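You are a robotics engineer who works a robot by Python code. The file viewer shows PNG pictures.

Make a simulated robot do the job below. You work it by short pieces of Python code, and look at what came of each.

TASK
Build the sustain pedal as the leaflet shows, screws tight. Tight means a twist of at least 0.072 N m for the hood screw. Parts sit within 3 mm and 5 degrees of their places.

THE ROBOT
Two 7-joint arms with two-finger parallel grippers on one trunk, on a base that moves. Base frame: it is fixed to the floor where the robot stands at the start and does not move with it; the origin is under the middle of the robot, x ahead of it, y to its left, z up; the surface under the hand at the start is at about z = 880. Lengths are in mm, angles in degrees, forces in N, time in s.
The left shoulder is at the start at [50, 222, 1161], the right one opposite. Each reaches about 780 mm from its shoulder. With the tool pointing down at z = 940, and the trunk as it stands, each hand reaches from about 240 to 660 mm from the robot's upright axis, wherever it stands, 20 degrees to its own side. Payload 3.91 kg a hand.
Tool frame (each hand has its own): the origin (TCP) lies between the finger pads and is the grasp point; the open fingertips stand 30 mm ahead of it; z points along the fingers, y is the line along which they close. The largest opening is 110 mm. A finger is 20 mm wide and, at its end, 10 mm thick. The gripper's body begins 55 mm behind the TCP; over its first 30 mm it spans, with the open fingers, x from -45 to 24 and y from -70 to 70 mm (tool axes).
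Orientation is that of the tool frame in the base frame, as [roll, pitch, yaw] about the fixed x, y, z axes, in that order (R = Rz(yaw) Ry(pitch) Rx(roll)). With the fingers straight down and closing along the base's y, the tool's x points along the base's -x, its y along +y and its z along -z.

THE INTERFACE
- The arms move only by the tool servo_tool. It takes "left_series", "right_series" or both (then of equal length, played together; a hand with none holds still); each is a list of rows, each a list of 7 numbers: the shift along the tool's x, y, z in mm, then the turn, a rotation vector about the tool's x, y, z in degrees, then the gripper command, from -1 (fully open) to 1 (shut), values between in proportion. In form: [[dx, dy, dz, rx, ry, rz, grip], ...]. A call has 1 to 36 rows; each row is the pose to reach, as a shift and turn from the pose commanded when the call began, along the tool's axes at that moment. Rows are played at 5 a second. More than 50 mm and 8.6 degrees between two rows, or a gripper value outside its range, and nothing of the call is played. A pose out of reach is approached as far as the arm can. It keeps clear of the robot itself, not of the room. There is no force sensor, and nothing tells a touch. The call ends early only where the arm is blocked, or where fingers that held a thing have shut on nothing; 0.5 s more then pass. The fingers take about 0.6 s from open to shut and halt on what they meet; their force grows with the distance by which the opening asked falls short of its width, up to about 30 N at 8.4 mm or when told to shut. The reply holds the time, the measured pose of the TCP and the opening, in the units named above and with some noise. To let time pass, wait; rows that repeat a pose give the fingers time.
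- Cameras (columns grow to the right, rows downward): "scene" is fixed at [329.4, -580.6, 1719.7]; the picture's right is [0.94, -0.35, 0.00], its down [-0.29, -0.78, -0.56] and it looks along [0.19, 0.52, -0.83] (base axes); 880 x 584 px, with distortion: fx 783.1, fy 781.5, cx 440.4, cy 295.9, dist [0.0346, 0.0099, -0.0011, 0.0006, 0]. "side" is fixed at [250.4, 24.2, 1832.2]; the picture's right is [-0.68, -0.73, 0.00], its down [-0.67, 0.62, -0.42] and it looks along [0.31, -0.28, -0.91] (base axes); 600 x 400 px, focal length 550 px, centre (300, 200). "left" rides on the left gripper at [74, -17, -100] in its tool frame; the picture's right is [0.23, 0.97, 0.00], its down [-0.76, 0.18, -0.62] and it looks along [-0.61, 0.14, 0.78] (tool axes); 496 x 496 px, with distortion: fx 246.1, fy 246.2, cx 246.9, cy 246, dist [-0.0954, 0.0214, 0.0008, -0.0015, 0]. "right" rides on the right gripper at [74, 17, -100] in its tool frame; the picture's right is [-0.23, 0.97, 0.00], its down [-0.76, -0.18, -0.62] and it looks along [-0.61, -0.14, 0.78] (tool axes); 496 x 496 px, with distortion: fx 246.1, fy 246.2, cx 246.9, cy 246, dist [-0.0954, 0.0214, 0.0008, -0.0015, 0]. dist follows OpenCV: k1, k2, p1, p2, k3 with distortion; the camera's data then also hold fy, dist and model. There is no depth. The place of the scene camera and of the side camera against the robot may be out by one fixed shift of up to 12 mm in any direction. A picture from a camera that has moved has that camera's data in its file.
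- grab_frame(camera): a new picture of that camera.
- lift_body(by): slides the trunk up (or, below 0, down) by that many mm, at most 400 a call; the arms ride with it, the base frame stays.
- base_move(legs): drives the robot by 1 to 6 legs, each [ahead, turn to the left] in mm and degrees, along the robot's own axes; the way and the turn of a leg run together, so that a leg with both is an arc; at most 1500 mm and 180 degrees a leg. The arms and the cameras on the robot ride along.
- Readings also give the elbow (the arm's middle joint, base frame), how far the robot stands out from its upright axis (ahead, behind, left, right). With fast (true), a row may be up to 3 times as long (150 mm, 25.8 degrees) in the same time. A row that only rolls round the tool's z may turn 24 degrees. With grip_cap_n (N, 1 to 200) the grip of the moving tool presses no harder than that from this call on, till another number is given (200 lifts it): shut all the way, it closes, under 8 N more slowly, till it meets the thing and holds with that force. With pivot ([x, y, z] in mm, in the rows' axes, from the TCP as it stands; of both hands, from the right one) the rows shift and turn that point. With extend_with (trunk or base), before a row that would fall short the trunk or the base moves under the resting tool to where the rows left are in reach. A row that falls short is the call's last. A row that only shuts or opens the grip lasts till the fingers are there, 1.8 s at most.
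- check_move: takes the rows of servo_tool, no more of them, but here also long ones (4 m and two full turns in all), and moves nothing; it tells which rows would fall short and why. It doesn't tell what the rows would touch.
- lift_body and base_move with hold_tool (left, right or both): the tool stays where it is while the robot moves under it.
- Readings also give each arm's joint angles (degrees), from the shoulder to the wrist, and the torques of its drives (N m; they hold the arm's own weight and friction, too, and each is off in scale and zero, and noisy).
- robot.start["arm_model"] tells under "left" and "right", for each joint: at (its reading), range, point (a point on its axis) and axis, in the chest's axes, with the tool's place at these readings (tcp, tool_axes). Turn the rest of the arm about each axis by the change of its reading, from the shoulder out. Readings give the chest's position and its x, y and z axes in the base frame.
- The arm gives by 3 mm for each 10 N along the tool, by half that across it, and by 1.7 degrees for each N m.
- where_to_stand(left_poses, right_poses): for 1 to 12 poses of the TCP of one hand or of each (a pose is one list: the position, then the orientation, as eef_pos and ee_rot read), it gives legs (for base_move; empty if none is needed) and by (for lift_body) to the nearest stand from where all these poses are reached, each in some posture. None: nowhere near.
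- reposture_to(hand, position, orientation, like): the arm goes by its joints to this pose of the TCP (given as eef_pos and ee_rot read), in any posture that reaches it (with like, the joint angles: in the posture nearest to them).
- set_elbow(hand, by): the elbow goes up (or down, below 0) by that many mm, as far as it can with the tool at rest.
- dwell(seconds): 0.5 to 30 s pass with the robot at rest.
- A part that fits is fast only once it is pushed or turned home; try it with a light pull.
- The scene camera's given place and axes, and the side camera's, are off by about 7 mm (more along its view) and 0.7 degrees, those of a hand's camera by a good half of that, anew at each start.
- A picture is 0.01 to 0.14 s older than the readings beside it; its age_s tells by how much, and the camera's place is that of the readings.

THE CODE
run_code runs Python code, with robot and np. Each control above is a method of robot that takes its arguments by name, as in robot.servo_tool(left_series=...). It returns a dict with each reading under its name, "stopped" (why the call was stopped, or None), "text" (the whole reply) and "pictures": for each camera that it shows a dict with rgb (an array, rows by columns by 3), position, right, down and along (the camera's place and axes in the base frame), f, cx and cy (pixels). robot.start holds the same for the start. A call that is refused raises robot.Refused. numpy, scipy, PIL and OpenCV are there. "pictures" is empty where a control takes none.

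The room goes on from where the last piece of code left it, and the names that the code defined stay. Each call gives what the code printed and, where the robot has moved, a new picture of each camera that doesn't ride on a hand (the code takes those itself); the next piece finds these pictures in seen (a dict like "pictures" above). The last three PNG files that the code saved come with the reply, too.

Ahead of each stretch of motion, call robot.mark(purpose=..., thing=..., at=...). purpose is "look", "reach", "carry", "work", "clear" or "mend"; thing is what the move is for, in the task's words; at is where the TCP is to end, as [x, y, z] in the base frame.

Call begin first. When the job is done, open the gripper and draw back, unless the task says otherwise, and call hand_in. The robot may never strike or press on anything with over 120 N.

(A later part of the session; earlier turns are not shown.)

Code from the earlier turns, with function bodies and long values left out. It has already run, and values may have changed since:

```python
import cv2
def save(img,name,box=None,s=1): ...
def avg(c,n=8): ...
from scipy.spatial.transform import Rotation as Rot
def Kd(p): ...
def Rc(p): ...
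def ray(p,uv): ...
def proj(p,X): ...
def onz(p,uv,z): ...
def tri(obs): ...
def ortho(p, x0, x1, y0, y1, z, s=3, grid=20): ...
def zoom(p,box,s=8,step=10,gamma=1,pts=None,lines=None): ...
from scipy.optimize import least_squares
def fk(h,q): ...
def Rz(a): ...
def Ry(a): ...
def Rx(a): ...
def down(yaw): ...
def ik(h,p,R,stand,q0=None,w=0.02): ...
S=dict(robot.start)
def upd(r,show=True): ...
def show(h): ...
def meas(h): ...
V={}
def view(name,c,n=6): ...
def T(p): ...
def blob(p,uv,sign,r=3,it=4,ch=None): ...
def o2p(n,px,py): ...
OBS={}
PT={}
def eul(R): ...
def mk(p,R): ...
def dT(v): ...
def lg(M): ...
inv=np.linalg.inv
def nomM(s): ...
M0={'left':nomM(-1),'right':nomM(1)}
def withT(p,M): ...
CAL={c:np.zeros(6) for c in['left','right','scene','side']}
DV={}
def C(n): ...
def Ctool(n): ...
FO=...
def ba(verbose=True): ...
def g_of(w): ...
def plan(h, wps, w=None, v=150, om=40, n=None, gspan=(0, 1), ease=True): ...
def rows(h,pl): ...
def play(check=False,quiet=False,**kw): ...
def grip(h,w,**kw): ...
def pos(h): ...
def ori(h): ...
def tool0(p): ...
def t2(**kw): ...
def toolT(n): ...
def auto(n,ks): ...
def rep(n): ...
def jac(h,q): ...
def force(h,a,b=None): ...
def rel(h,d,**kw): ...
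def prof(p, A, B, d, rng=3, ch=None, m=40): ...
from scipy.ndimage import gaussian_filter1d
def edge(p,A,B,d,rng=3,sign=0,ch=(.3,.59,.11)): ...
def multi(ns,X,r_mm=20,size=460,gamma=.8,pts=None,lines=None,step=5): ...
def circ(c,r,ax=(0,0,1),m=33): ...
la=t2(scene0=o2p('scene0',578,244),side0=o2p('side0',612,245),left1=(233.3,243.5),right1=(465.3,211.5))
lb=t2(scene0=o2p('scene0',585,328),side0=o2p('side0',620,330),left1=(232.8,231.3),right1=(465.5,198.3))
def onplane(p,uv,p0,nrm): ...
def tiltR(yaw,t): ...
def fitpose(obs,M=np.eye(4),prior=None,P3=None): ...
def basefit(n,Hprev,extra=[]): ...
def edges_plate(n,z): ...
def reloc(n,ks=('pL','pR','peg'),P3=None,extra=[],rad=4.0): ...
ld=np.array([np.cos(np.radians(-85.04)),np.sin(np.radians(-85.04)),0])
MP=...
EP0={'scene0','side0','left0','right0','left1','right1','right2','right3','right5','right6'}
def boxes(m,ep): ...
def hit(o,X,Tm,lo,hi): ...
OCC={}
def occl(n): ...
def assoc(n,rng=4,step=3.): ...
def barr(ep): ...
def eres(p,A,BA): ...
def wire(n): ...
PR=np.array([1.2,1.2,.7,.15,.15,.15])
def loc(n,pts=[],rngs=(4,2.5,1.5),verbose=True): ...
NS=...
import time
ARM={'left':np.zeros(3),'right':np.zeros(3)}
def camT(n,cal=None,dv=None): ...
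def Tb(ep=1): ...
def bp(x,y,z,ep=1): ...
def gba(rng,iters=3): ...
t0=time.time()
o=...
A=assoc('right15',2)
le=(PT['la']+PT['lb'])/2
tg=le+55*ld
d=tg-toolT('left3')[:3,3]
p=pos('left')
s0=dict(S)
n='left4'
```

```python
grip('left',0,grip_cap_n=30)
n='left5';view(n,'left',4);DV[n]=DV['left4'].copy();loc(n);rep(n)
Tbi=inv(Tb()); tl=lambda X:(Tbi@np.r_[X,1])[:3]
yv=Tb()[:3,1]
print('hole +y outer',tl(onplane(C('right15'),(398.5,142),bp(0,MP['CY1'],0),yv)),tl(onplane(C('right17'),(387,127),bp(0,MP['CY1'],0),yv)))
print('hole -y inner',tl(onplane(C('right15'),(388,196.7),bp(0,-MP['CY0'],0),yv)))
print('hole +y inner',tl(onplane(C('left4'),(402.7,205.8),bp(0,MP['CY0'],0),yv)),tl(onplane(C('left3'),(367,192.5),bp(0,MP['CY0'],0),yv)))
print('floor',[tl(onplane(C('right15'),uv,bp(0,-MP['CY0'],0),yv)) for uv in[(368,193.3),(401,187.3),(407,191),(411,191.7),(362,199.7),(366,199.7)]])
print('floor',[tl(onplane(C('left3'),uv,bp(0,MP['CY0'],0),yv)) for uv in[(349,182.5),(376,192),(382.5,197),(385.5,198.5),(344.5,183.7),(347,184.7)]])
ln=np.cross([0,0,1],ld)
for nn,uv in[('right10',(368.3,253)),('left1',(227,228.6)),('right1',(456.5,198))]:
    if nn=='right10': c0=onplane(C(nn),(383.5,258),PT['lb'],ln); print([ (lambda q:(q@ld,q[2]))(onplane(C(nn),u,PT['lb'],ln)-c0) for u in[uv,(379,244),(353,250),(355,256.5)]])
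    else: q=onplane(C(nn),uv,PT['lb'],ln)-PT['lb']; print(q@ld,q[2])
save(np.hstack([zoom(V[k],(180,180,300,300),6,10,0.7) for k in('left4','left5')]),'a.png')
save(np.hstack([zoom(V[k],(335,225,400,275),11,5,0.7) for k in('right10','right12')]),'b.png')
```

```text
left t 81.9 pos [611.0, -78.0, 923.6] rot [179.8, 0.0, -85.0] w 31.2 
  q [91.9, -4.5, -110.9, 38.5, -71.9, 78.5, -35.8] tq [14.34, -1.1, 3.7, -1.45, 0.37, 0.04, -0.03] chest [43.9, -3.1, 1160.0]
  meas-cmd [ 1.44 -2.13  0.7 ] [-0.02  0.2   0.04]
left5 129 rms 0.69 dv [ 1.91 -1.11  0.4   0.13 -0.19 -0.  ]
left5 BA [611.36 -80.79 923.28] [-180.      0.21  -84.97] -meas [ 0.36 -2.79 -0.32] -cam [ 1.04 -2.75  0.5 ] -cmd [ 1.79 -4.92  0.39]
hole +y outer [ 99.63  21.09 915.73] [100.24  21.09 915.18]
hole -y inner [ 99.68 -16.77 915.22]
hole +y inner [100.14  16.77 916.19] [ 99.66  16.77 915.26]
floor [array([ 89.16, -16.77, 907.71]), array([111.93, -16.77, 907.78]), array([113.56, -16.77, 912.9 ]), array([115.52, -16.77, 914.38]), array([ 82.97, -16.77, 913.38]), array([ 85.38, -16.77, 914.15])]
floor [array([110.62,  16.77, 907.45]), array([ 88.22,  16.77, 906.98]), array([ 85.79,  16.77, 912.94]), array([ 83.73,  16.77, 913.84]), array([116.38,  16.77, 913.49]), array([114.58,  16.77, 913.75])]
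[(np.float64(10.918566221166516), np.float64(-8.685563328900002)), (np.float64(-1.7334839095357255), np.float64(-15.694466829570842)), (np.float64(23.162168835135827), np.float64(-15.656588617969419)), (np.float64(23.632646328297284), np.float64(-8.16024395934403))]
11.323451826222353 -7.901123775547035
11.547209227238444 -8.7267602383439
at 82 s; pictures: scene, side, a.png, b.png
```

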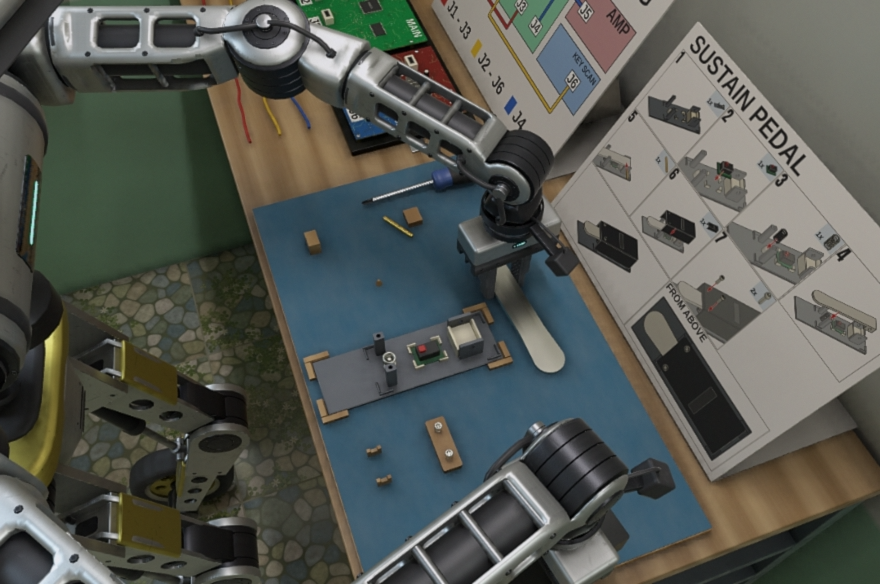

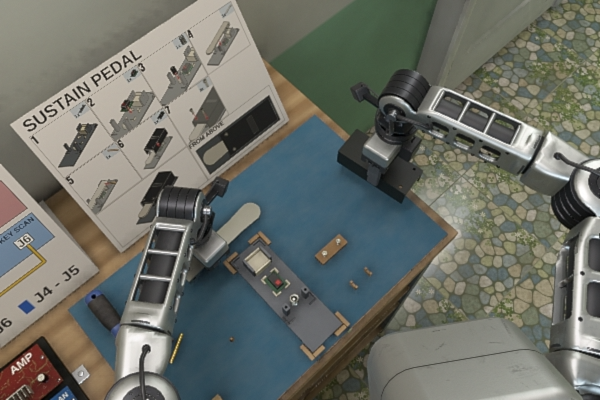

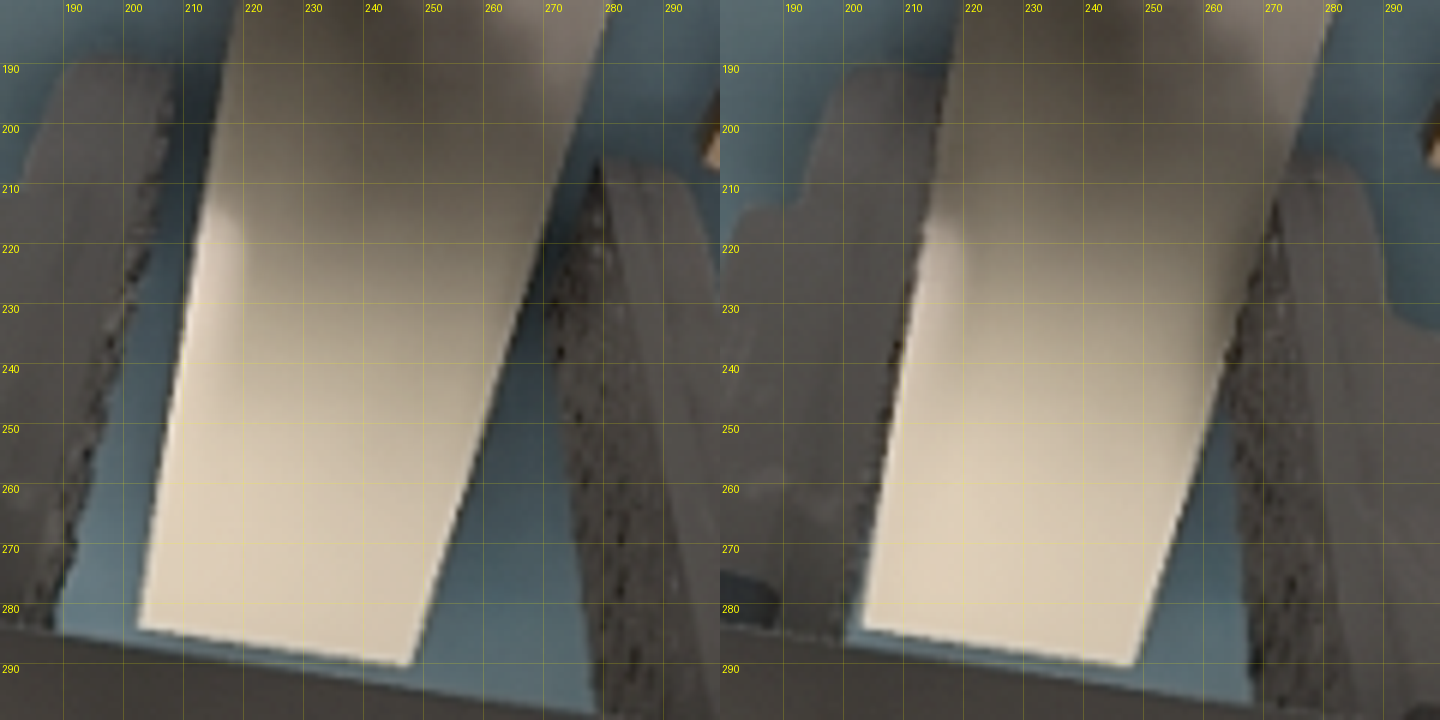

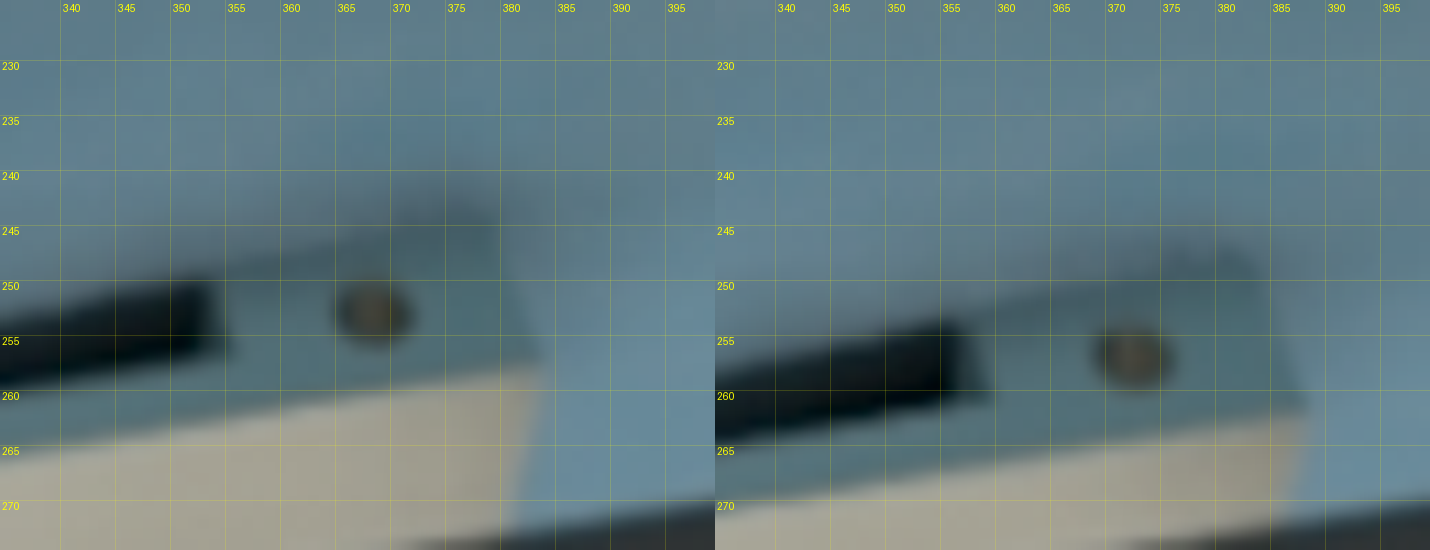

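```python
def linefit(p,M,segs,prior,rng=2.5,its=3):
    # segs: (A,B,d,sign) in the object's frame; fits the object's pose M to picture edges
    M00=M.copy();x=np.zeros(6)
    for it in range(its):
        ob=[];tf=lambda X:M[:3,:3]@np.array(X,float)+M[:3,3]
        for A,B,d,sg_ in segs:
            e,gm=edge(p,tf(A),tf(B),M[:3,:3]@np.array(d,float),rng,sg_,(1,0,0))
            if abs(gm)<5: continue
            c=(np.array(A,float)+B)/2; u=proj(p,tf(c+e*np.array(d,float))); t=proj(p,tf(B))-proj(p,tf(A)); t/=np.linalg.norm(t); ob.append((c,u,np.array([-t[1],t[0]])))
        def f(x):
            A=M00@dT(x); return np.r_[[(proj(p,A[:3,:3]@c+A[:3,3])-u)@nr/.25 for c,u,nr in ob],x/np.array(prior)]
        s=least_squares(f,x,loss='soft_l1');x=s.x;M=M00@dT(x)
    print('res',s.fun[:-6].round(1),'d',x); return M
LS=[([s,y,0],[s+10,y,0],[0,np.sign(y),0],-1) for s in(2,15,75,90,105,117) for y in(-16,16)]+[([0,-12,0],[0,0,0],[-1,0,0],-1),([0,0,0],[0,12,0],[-1,0,0],-1)]
ML=mk(le,Rz(-85.04)@Ry(3.1))
for n in['left3','left5']:
    Mx=linefit(C(n),ML,LS,[1,1,.3,.3,1,1])
HL=inv(toolT('left5'))@Mx; print(lg(HL))
LT=Tb()@mk([111.8,0,923.4],Rz(180)); Tt=LT@inv(HL); print(Tt[:3,3],eul(Tt[:3,:3]))
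off=np.array([0.5,-3.5,0.3])
pt=Tt[:3,3]-off;Rt=Tt[:3,:3]
robot.mark(purpose='carry',thing='lever',at=pt.tolist())
p=pos('left')
play(left=plan('left',[(p+[-3,0,30],None),(p+[-25,-8,70],down(262)),([525,-130,995],Ry(1.5)@down(205)),(pt+[0,0,45],Rt),(pt+[0,0,22],None)],v=90,om=38))
n='left6';view(n,'left',4);view('scene21','scene',4);view('side21','side',4)
save(zoom(V[n],(100,0,400,310),4,20,0.7,lines=wire(n)),'a.png')
```

```text
res [-0.7  0.2 -0.2  0.4  0.2  0.3  0.2 -0.3  0.  -0.3 -0.2  0.3  0.  -0.1] d [ 0.07  0.02  0.04 -0.01  0.01  0.51]
res [-1.1  1.  -1.   1.1 -0.  -0.5 -0.1  0.4  0.   0.2  0.2 -0.3 -0.2  0.4] d [-0.53  0.13  0.29 -0.01  0.13  0.53]
[ -54.6     0.67   16.68 -179.94    0.72   -4.74]
[ 495.05 -140.66  942.93] [-179.98802879047, -3.0174871164006323, 179.69002824285724]
left t 86.1 pos [494.6, -137.1, 964.3] rot [-179.8, -3.1, 179.7] w 31.2 
  q [96.9, -2.8, -102.3, 65.4, -75.2, 82.2, -105.8] tq [12.68, -0.13, 5.75, -1.09, 0.26, 0.05, -0.01] chest [44.2, -2.3, 1160.9]
  meas-cmd [ 0.05  0.06 -0.33] [-0.19  0.08  0.02]
at 86 s; pictures: scene, side, a.png
```

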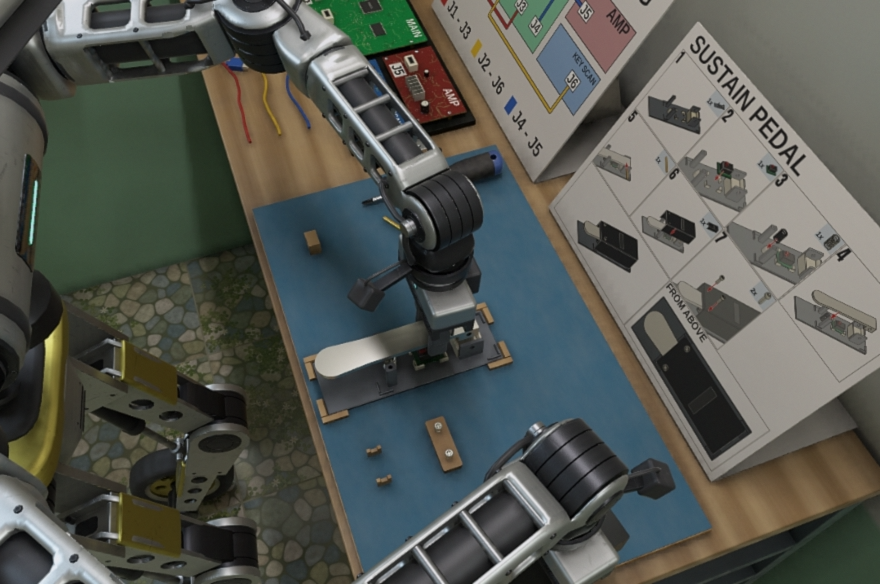

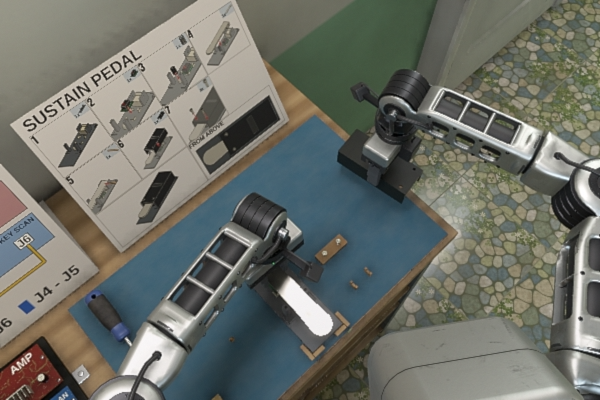

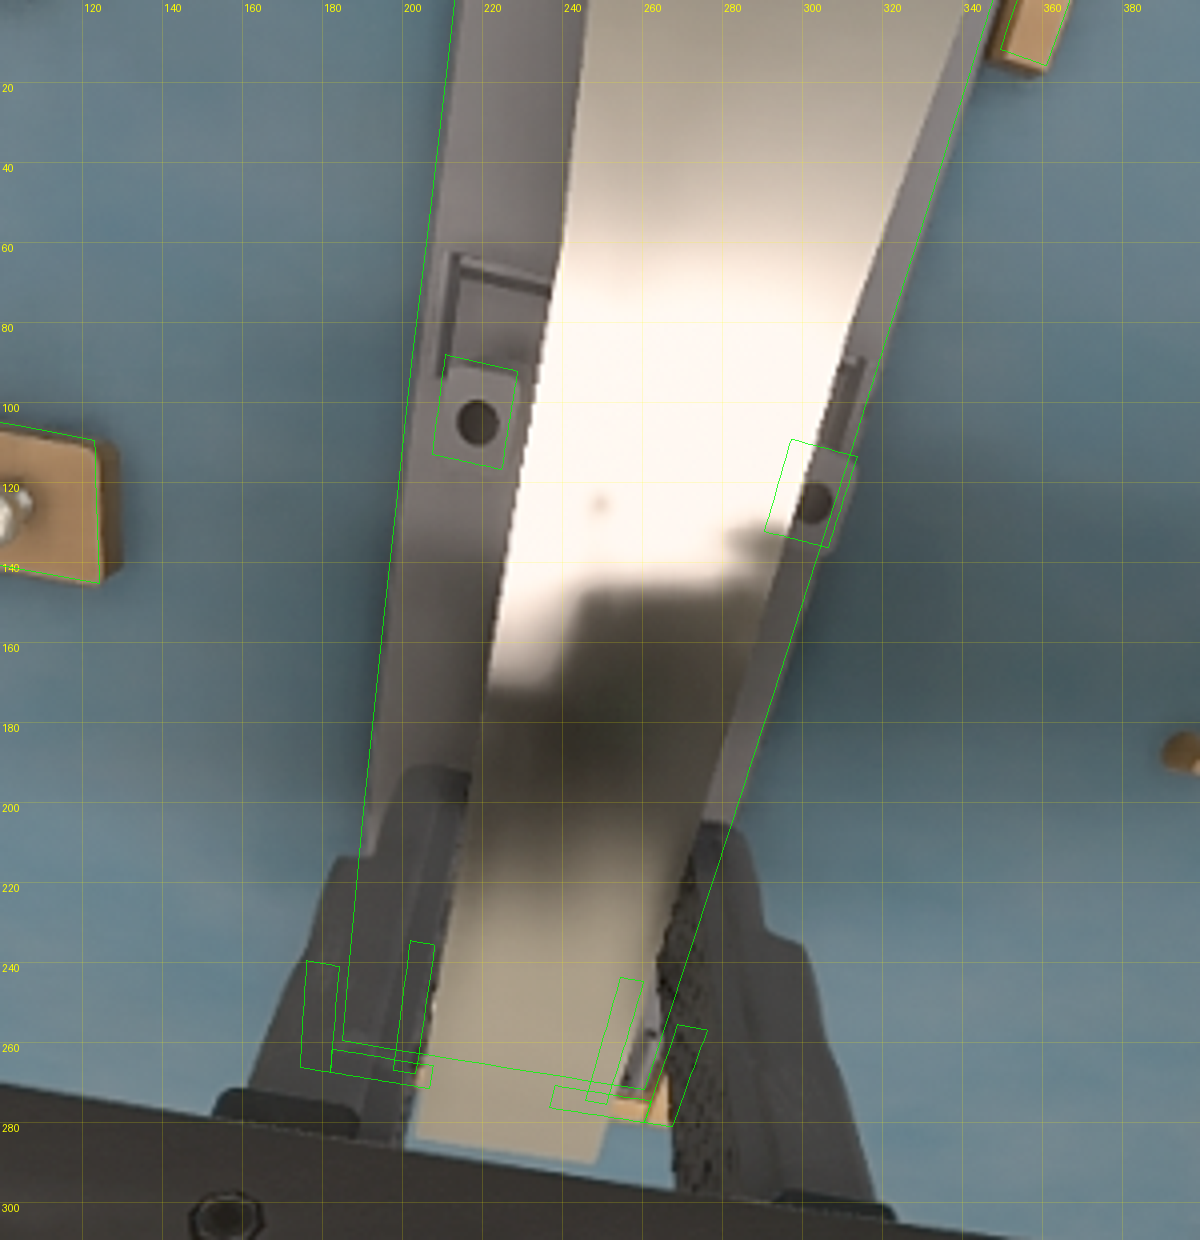

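```python
def levocc(M): return [(M,[-1,-17.5,-17],[135,17.5,1]),(M,[125,-21,-8],[192,21,1])]
n='left6'; OCC[n]=levocc(toolT(n)@HL)
OBS[n,'pR']=blob(V[n],(219,105),-1,8,8)
loc(n,[(bp(0,-MP['QC'],MP['QZ']),OBS[n,'pR'],.15)])
NS+=['left4','left6']; NS.remove('right12')
OBS['left4','la']=np.array([202.3,284.2]);OBS['left4','lb']=np.array([248,290.7])
FO['left']+=[((1,-20.9),(208.7,189.7)),((1,20.9),(279,205.3))]
for rg in(2,1.5): o=gba(rg,2)
print(CAL,ARM)
for k in['left2','left3','left4','left6']: rep(k)
loc('left5'); HL=inv(toolT('left5'))@linefit(C('left5'),mk((PT['la']+PT['lb'])/2,Rz(-84.6)@Ry(3.1)),LS,[1,1,.2,.3,1,1])
LT=Tb()@mk([111.8,0,MP['QZ']-8.95],Rz(180))
Mx=linefit(C(n),toolT(n)@HL,LS,[.5,.5,.2,.2,.5,.5])
print('lever vs target (world)',Mx[:3,3]-LT[:3,3],np.degrees(Rot.from_matrix(Mx[:3,:3]@LT[:3,:3].T).as_rotvec()))
lw=[np.array([(Mx@[*q,1])[:3] for q in[(130,16,0),(0,16,0),(0,-16,0),(130,-16,0)]]),np.array([(Mx@[*q,1])[:3] for q in[(0,16,0),(0,16,-16),(24,16,-16),(24,16,-7)]])]
save(multi(['scene21'],[520,-140,925],50,800,.6,lines=lw),'a.png')
```

```text
left6 119 rms 0.75 dv [ 0.82 -0.74  0.14  0.06 -0.03  0.03]
n 3785 med 0.22973215233848254
n 3636 med 0.21158056322933097
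{'left': array([ 4.26, -0.47, -0.69,  0.04, -0.35,  0.1 ]), 'right': array([ 1.71, -0.61,  1.23,  0.28, -0.08, -0.08]), 'scene': array([ 5.27, -0.61, 13.14, -0.14,  0.37, -0.42]), 'side': array([ -1.84, -15.04,   2.45,  -0.  ,   0.23,   0.01])} {'left': array([-0.23, -2.26,  0.44]), 'right': array([0., 0., 0.])}
left2 BA [ 544.6    39.92 1085.83] [179.93  -0.15 -92.23] -meas [-0.8  -4.38  0.43] -cam [ 0.54 -2.09 -0.26] -cmd [-0.4  -5.08  0.83]
left3 BA [612.98 -92.01 960.03] [179.92  -0.01 -85.01] -meas [ 0.38 -3.31  0.83] -cam [ 2.03 -2.52  0.31] -cmd [ 0.89 -5.94  1.03]
left4 BA [610.9  -81.02 923.2 ] [179.83   0.12 -85.  ] -meas [ 0.2  -2.82 -0.3 ] -cam [ 0.87 -2.78  0.49] -cmd [ 1.33 -5.14  0.3 ]
left6 BA [ 493.47 -139.86  965.24] [-179.86   -3.07  179.68] -meas [-1.13 -2.76  0.94] -cam [-0.95 -1.65 -0.16] -cmd [-1.08 -2.7   0.6 ]
left5 130 rms 0.59 dv [ 1.56 -1.02  0.19  0.17 -0.2   0.04]
res [-1.   0.9 -0.9  1.1  0.  -0.5 -0.1  0.4  0.   0.2  0.1 -0.3 -0.3  0.4] d [-0.46  0.14  0.09 -0.01  0.24  0.05]
res [-1.2  4.4 -1.   1.5 -0.7  0.1 -0.  -0.1  0.2  0.   0.1 -0.4  0.3] d [ 0.12  0.11  0.07 -0.01 -0.12 -0.05]
lever vs target (world) [-1.78  0.59 22.25] [-0.06  0.06 -0.03]
at 86 s; pictures: a.png
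```

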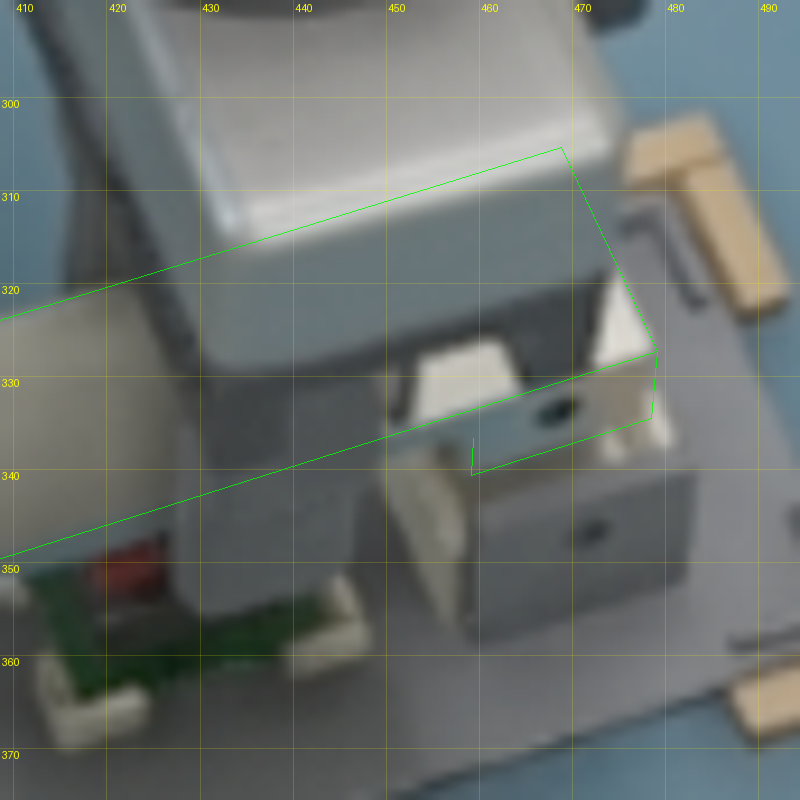

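```python
def levcheck(n,prev):
    view(n,'left',4); DV[n]=DV[prev].copy(); OCC[n]=levocc(toolT(n)@HL)
    X=bp(0,-MP['QC'],MP['QZ']); loc(n,[(X,blob(V[n],proj(C(n),X),-1,9,8),.15)]); rep(n)
    Mx=linefit(C(n),toolT(n)@HL,LS,[.5,.5,.2,.2,.5,.5])
    print('lever vs target',Mx[:3,3]-LT[:3,3],np.degrees(Rot.from_matrix(Mx[:3,:3]@LT[:3,:3].T).as_rotvec())); return Mx[:3,3]-LT[:3,3]
rel('left',np.array([1.8,-.6,-4.2]),v=15)
e=levcheck('left7','left6')
```

```text
left t 87.0 pos [498.3, -138.4, 960.6] rot [-179.8, -3.2, 179.6] w 31.2 
  q [96.4, -3.3, -102.5, 64.3, -75.4, 82.1, -106.5] tq [12.83, -0.59, 5.5, -1.27, 0.19, -0.01, -0.02] chest [44.3, -2.2, 1160.9]
  meas-cmd [ 1.95 -0.64  0.17] [-0.19  0.18 -0.08]
left7 123 rms 0.77 dv [ 0.81  0.07 -0.46  0.08 -0.09 -0.03]
left7 BA [ 496.14 -140.82  961.55] [-179.81   -3.03  179.68] -meas [-2.16 -2.42  0.95] -cam [-0.3   0.03  0.53] -cmd [-0.21 -3.07  1.12]
res [-1.2  4.6 -0.9  0.8 -0.8  0.2  0.1 -0.   0.3 -0.2  0.  -0.4  0.2] d [ 0.11  0.1   0.07 -0.01 -0.15 -0.04]
lever vs target [ 0.91 -0.38 18.59] [-0.11  0.05 -0.02]
at 87 s; pictures: scene, side
```

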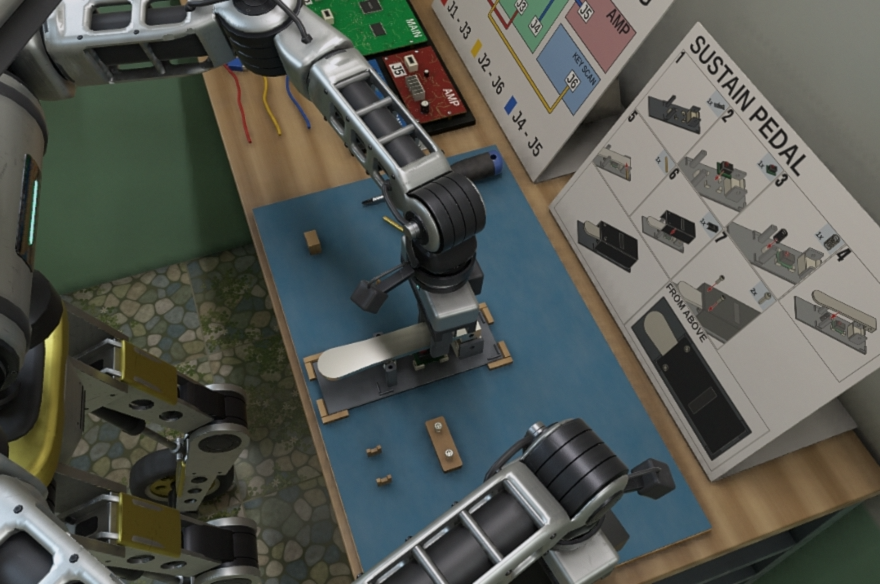

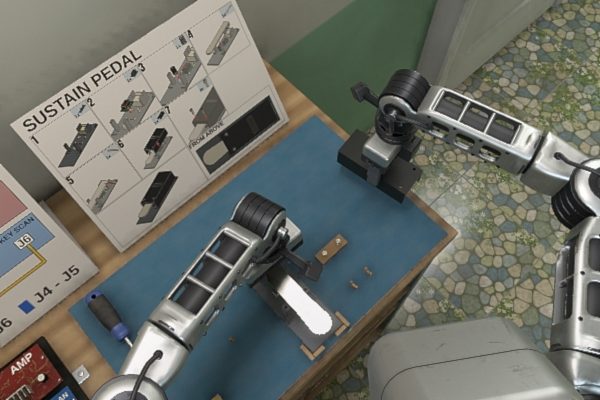

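```python
s0=dict(S);p=pos('left')
play(left=plan('left',[(p+[-.4,.25,-1.2],None),(p+[-.5,.25,-6],None)],v=12))
print(force('left',s0)); e=levcheck('left8','left7')
if e[2]<13.8:
    rel('left',np.array([-.5*e[0],-.5*e[1],-e[2]-.3]),v=14)
    print(force('left',s0)); e=levcheck('left9','left8')
    save(zoom(V['left9'],(120,0,400,310),4,20,0.7),'a.png')
```

```text
left t 88.1 pos [496.2, -139.8, 954.8] rot [-179.8, -3.2, 179.6] w 31.2 
  q [95.8, -3.3, -102.8, 64.3, -75.8, 81.5, -106.4] tq [12.88, -1.55, 5.83, -1.35, 0.22, -0.01, -0.03] chest [44.3, -2.2, 1160.9]
  meas-cmd [ 0.35 -2.29  0.37] [-0.19  0.18 -0.08]
[-0.24 -0.27  0.65]
left8 151 rms 0.69 dv [ 0.34 -0.12 -0.31  0.11 -0.06  0.01]
left8 BA [ 495.59 -140.91  955.63] [-179.78   -3.03  179.66] -meas [-0.61 -1.11  0.83] -cam [-1.03 -2.9  -0.21] -cmd [-0.26 -3.4   1.19]
res [-1.3  5.2 -0.9  0.9 -0.8  0.2  0.1 -0.   0.3 -0.1  0.  -0.4  0.2] d [ 0.11  0.09  0.07 -0.01 -0.14 -0.04]
lever vs target [ 0.36 -0.48 12.68] [-0.14  0.04 -0.03]
left t 89.7 pos [496.5, -139.3, 943.1] rot [-179.8, -2.9, 179.7] w 31.2 
  q [94.7, -3.4, -103.6, 64.5, -76.7, 80.3, -106.1] tq [12.07, -0.92, 6.02, -1.06, 0.61, 0.19, -0.05] chest [44.5, -2.3, 1160.9]
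  meas-cmd [ 0.83 -2.04  1.64] [-0.19 -0.12  0.02]
[-2.14  0.4   1.05]
left9 147 rms 0.89 dv [ 0.75 -0.22 -0.65  0.1  -0.1   0.03]
left9 BA [ 495.36 -141.12  943.73] [-179.8    -2.83  179.68] -meas [-1.14 -1.82  0.63] -cam [-1.83 -1.03 -0.19] -cmd [-0.31 -3.86  2.28]
res [-1.1  3.7 -1.1  0.7  0.6 -0.7  0.   0.  -0.1  0.2 -0.1  0.1 -0.2  0.2] d [ 0.08  0.11  0.06 -0.01 -0.06 -0.06]
lever vs target [ 0.23 -0.69  0.96] [-0.13 -0.24 -0.03]
at 90 s; pictures: scene, side, a.png
```

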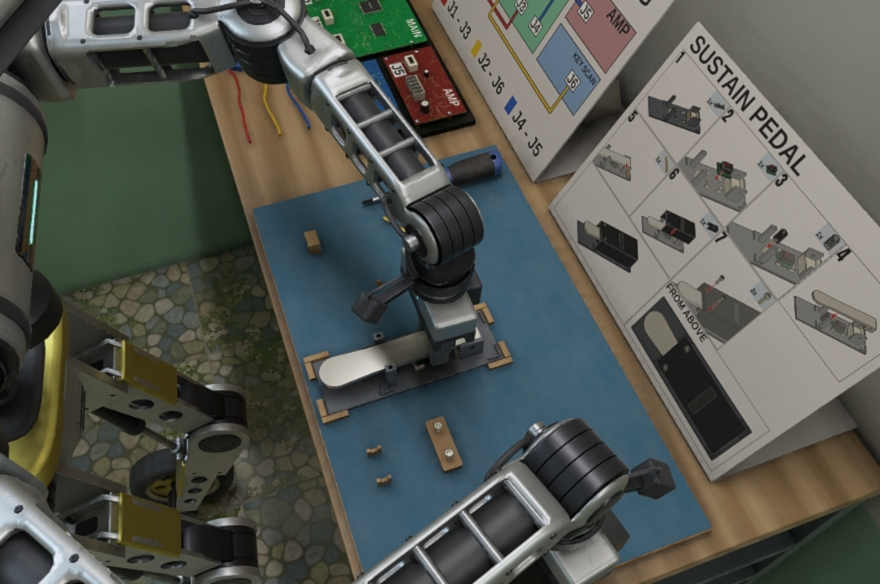

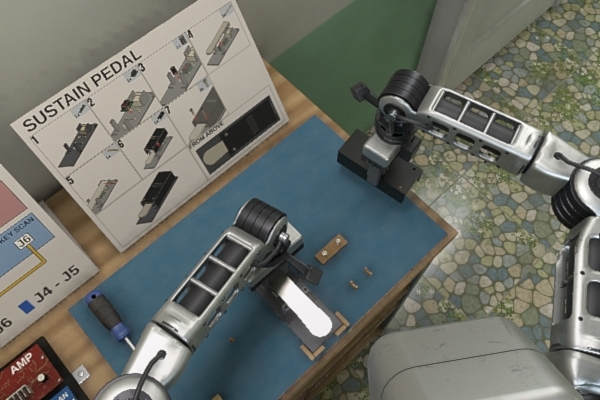

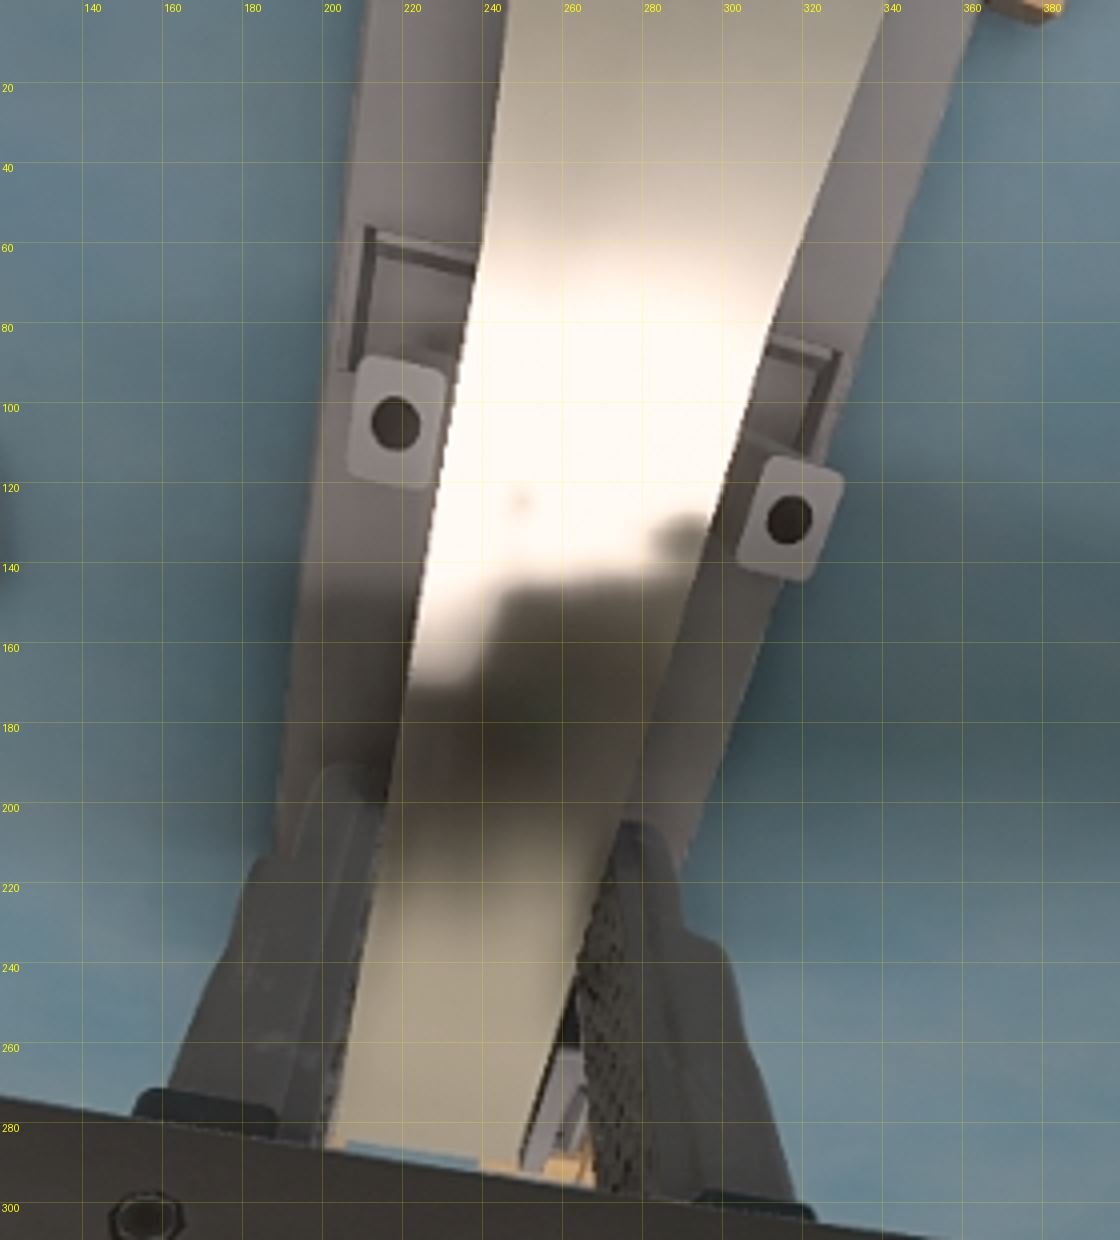

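```python
robot.mark(purpose='work',thing='lever',at=pt.tolist())
rel('left',np.array([0,.3,-1.2]),n=2)
print(force('left',s0)); e=levcheck('left10','left9')
```

```text
left t 90.2 pos [496.6, -139.9, 943.1] rot [-179.8, -3.1, 179.6] w 31.2 
  q [94.6, -3.4, -103.6, 64.4, -76.7, 80.2, -106.2] tq [11.7, -1.17, 5.27, -0.48, 0.73, 0.38, 0.01] chest [44.4, -2.2, 1161.0]
  meas-cmd [ 0.93 -2.94  2.84] [-0.19  0.08 -0.08]
[-3.21  1.23 -0.62]
left10 153 rms 0.89 dv [ 0.68  0.4  -0.68  0.15 -0.19 -0.02]
left10 BA [ 495.32 -140.86  943.11] [-179.72   -2.86  179.67] -meas [-1.28 -0.96  0.01] -cam [-1.08  0.44  0.03] -cmd [-0.35 -3.89  2.86]
res [-1.   3.2 -1.   0.7  0.6 -0.9  0.   0.  -0.1  0.3 -0.2  0.1 -0.2  0.2] d [ 0.09  0.13  0.06 -0.01 -0.16 -0.06]
lever vs target [ 0.17 -0.48  0.31] [-0.2  -0.11 -0.03]
at 90 s; pictures: scene, side
```

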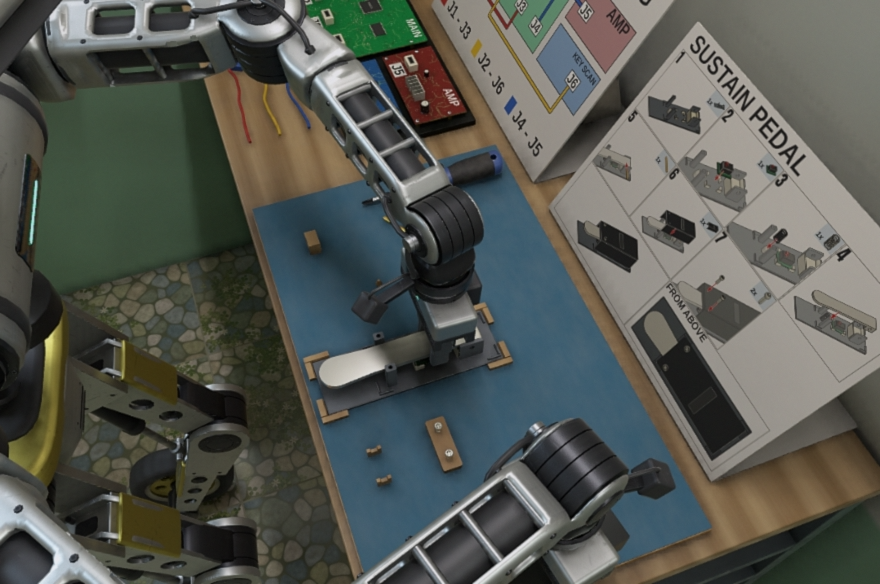

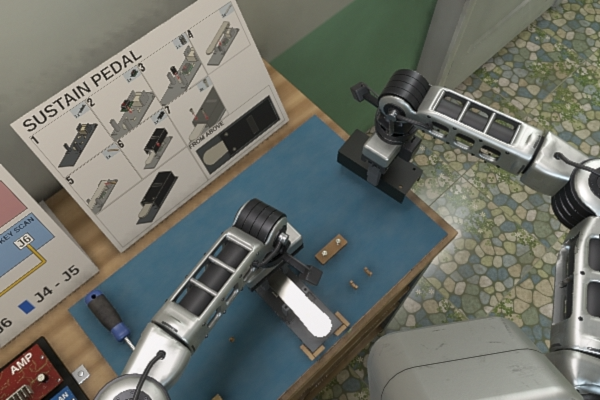

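```python
robot.mark(purpose='clear',thing='lever',at=[495,-137,980])
p=pos('left');R=ori('left')
play(left=[(mk(p+[0,.3,1.5],R),g_of(28)),(mk(p+[0,.3,1.8],R),g_of(44))])
assert S['left_width']>40
play(left=plan('left',[(p+[0,2,40],None)],v=80))
n='left11';view(n,'left',4);DV[n]=DV['left10'].copy();OCC[n]=levocc(LT)
for k,s_ in(('pL',1),('pR',-1)): OBS[n,k]=blob(V[n],proj(C(n),bp(0,s_*MP['QC'],MP['QZ'])),-1,7,8)
loc(n,[(bp(0,s_*MP['QC'],MP['QZ']),OBS[n,k],.15) for k,s_ in(('pL',1),('pR',-1))]);rep(n)
LS2=[([s,y,0],[s+10,y,0],[0,np.sign(y),0],-1) for s in(30,45,60,75,90,119) for y in(-16,16)]+LS[-2:]
Mx=linefit(C(n),LT,LS2,[1,1,1,.3,1,1])
save(zoom(V[n],(120,0,400,310),4,20,0.7),'a.png')
```

```text
left t 91.0 pos [494.4, -138.8, 943.8] rot [-179.7, -3.1, 179.6] w 44.4 
  q [94.7, -3.2, -103.5, 64.8, -76.6, 80.3, -106.0] tq [12.36, -0.87, 5.44, -1.29, 0.2, 0.09, -0.05] chest [44.2, -2.2, 1160.9]
  meas-cmd [-1.27 -2.14  1.74] [-0.29  0.08 -0.07]
left t 92.3 pos [495.5, -135.0, 980.4] rot [-179.7, -3.1, 179.6] w 44.4 
  q [99.4, -2.4, -102.7, 65.8, -72.9, 82.7, -106.2] tq [12.92, -0.35, 5.64, -2.09, 0.29, 0.15, -0.08] chest [44.4, -3.7, 1160.8]
  meas-cmd [-0.17 -0.04  0.14] [-0.29  0.08 -0.07]
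left11 186 rms 0.65 dv [ 0.77  0.37 -0.43  0.14 -0.07 -0.06]
left11 BA [ 494.76 -137.34  981.15] [-179.68   -2.97  179.72] -meas [-0.74 -2.34  0.75] -cam [-1.6  -0.    1.24] -cmd [-0.9  -2.37  0.89]
res [-0.1  0.1 -0.4 -0.   0.4  0.3 -0.8  0.5  0.2 -0.4  0.1  0.1 -0.1] d [ 0.16  0.46 -0.05 -0.01 -0.16  0.03]
at 92 s; pictures: scene, side, a.png
```

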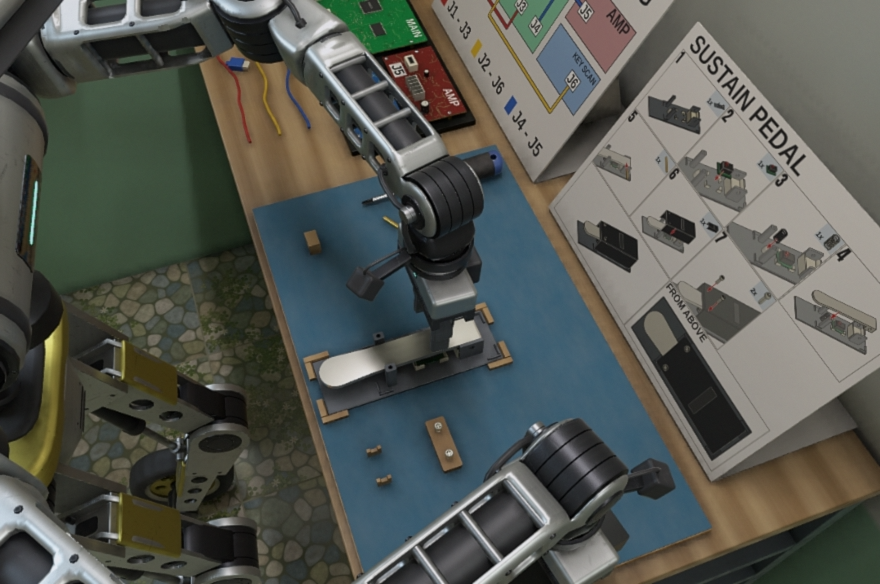

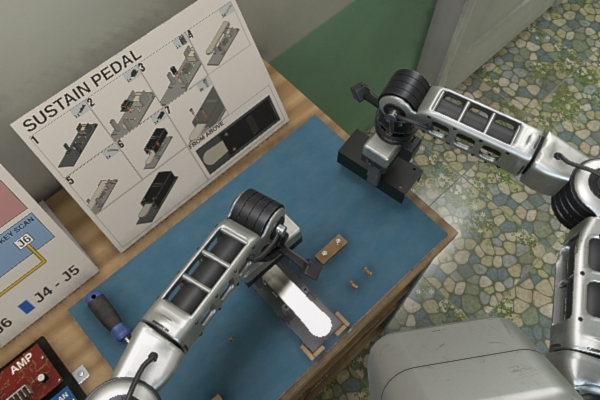

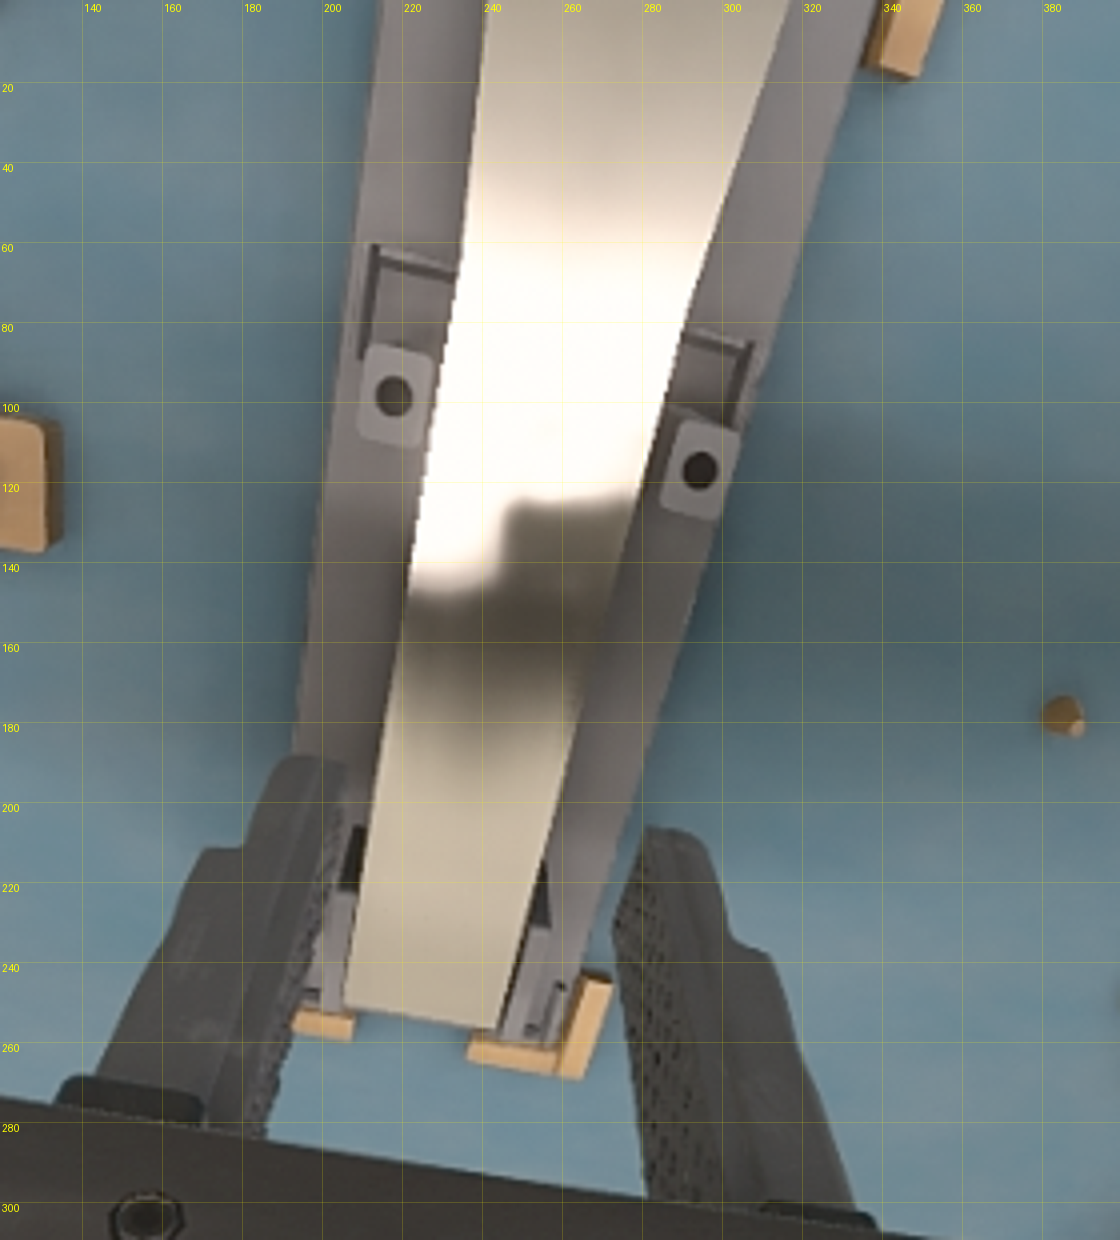

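```python
print(PT['pinA'],PT['pinB'])
u=PT['pinB']-PT['pinA'];print(np.linalg.norm(u));u[2]=0;u/=np.linalg.norm(u);yawp=np.degrees(np.arctan2(u[1],u[0]))%360;print(yawp)
pg=PT['pinB']+u*1.5;pg[2]=920.8
robot.mark(purpose='reach',thing='pin',at=pg.tolist())
off=np.array([0,-4,.8])
play(left=plan('left',[([512,-45,985],down(241)),(pg-off+[0,0,26],down(yawp))],v=130,om=41,w=26))
n='left12';view(n,'left',6);DV[n]=np.array([1.5,0,0,0,0,0.]);OCC[n]=levocc(LT)
save(zoom(V[n],(150,110,330,260),7,10,0.8,lines=wire(n),pts=proj(C(n),[PT['pinA'],PT['pinB']])),'a.png')
save(zoom(V[n],(0,0,496,330),2,20,0.8),'b.png')
```

```text
[504.66  78.81 893.57] [530.62  35.41 893.93]
50.57332656646888
300.88182620422833
left t 96.2 pos [531.3, 35.8, 946.4] rot [-179.9, -0.3, -59.3] w 25.5 
  q [107.1, 24.9, -118.9, 90.4, -73.7, 69.0, 7.7] tq [11.93, -1.07, 5.83, -1.96, 0.15, 0.05, -0.04] chest [44.3, -3.7, 1161.1]
  meas-cmd [-0.09 -2.33  0.4 ] [-0.21 -0.24 -0.18]
at 96 s; pictures: scene, side, a.png, b.png
```

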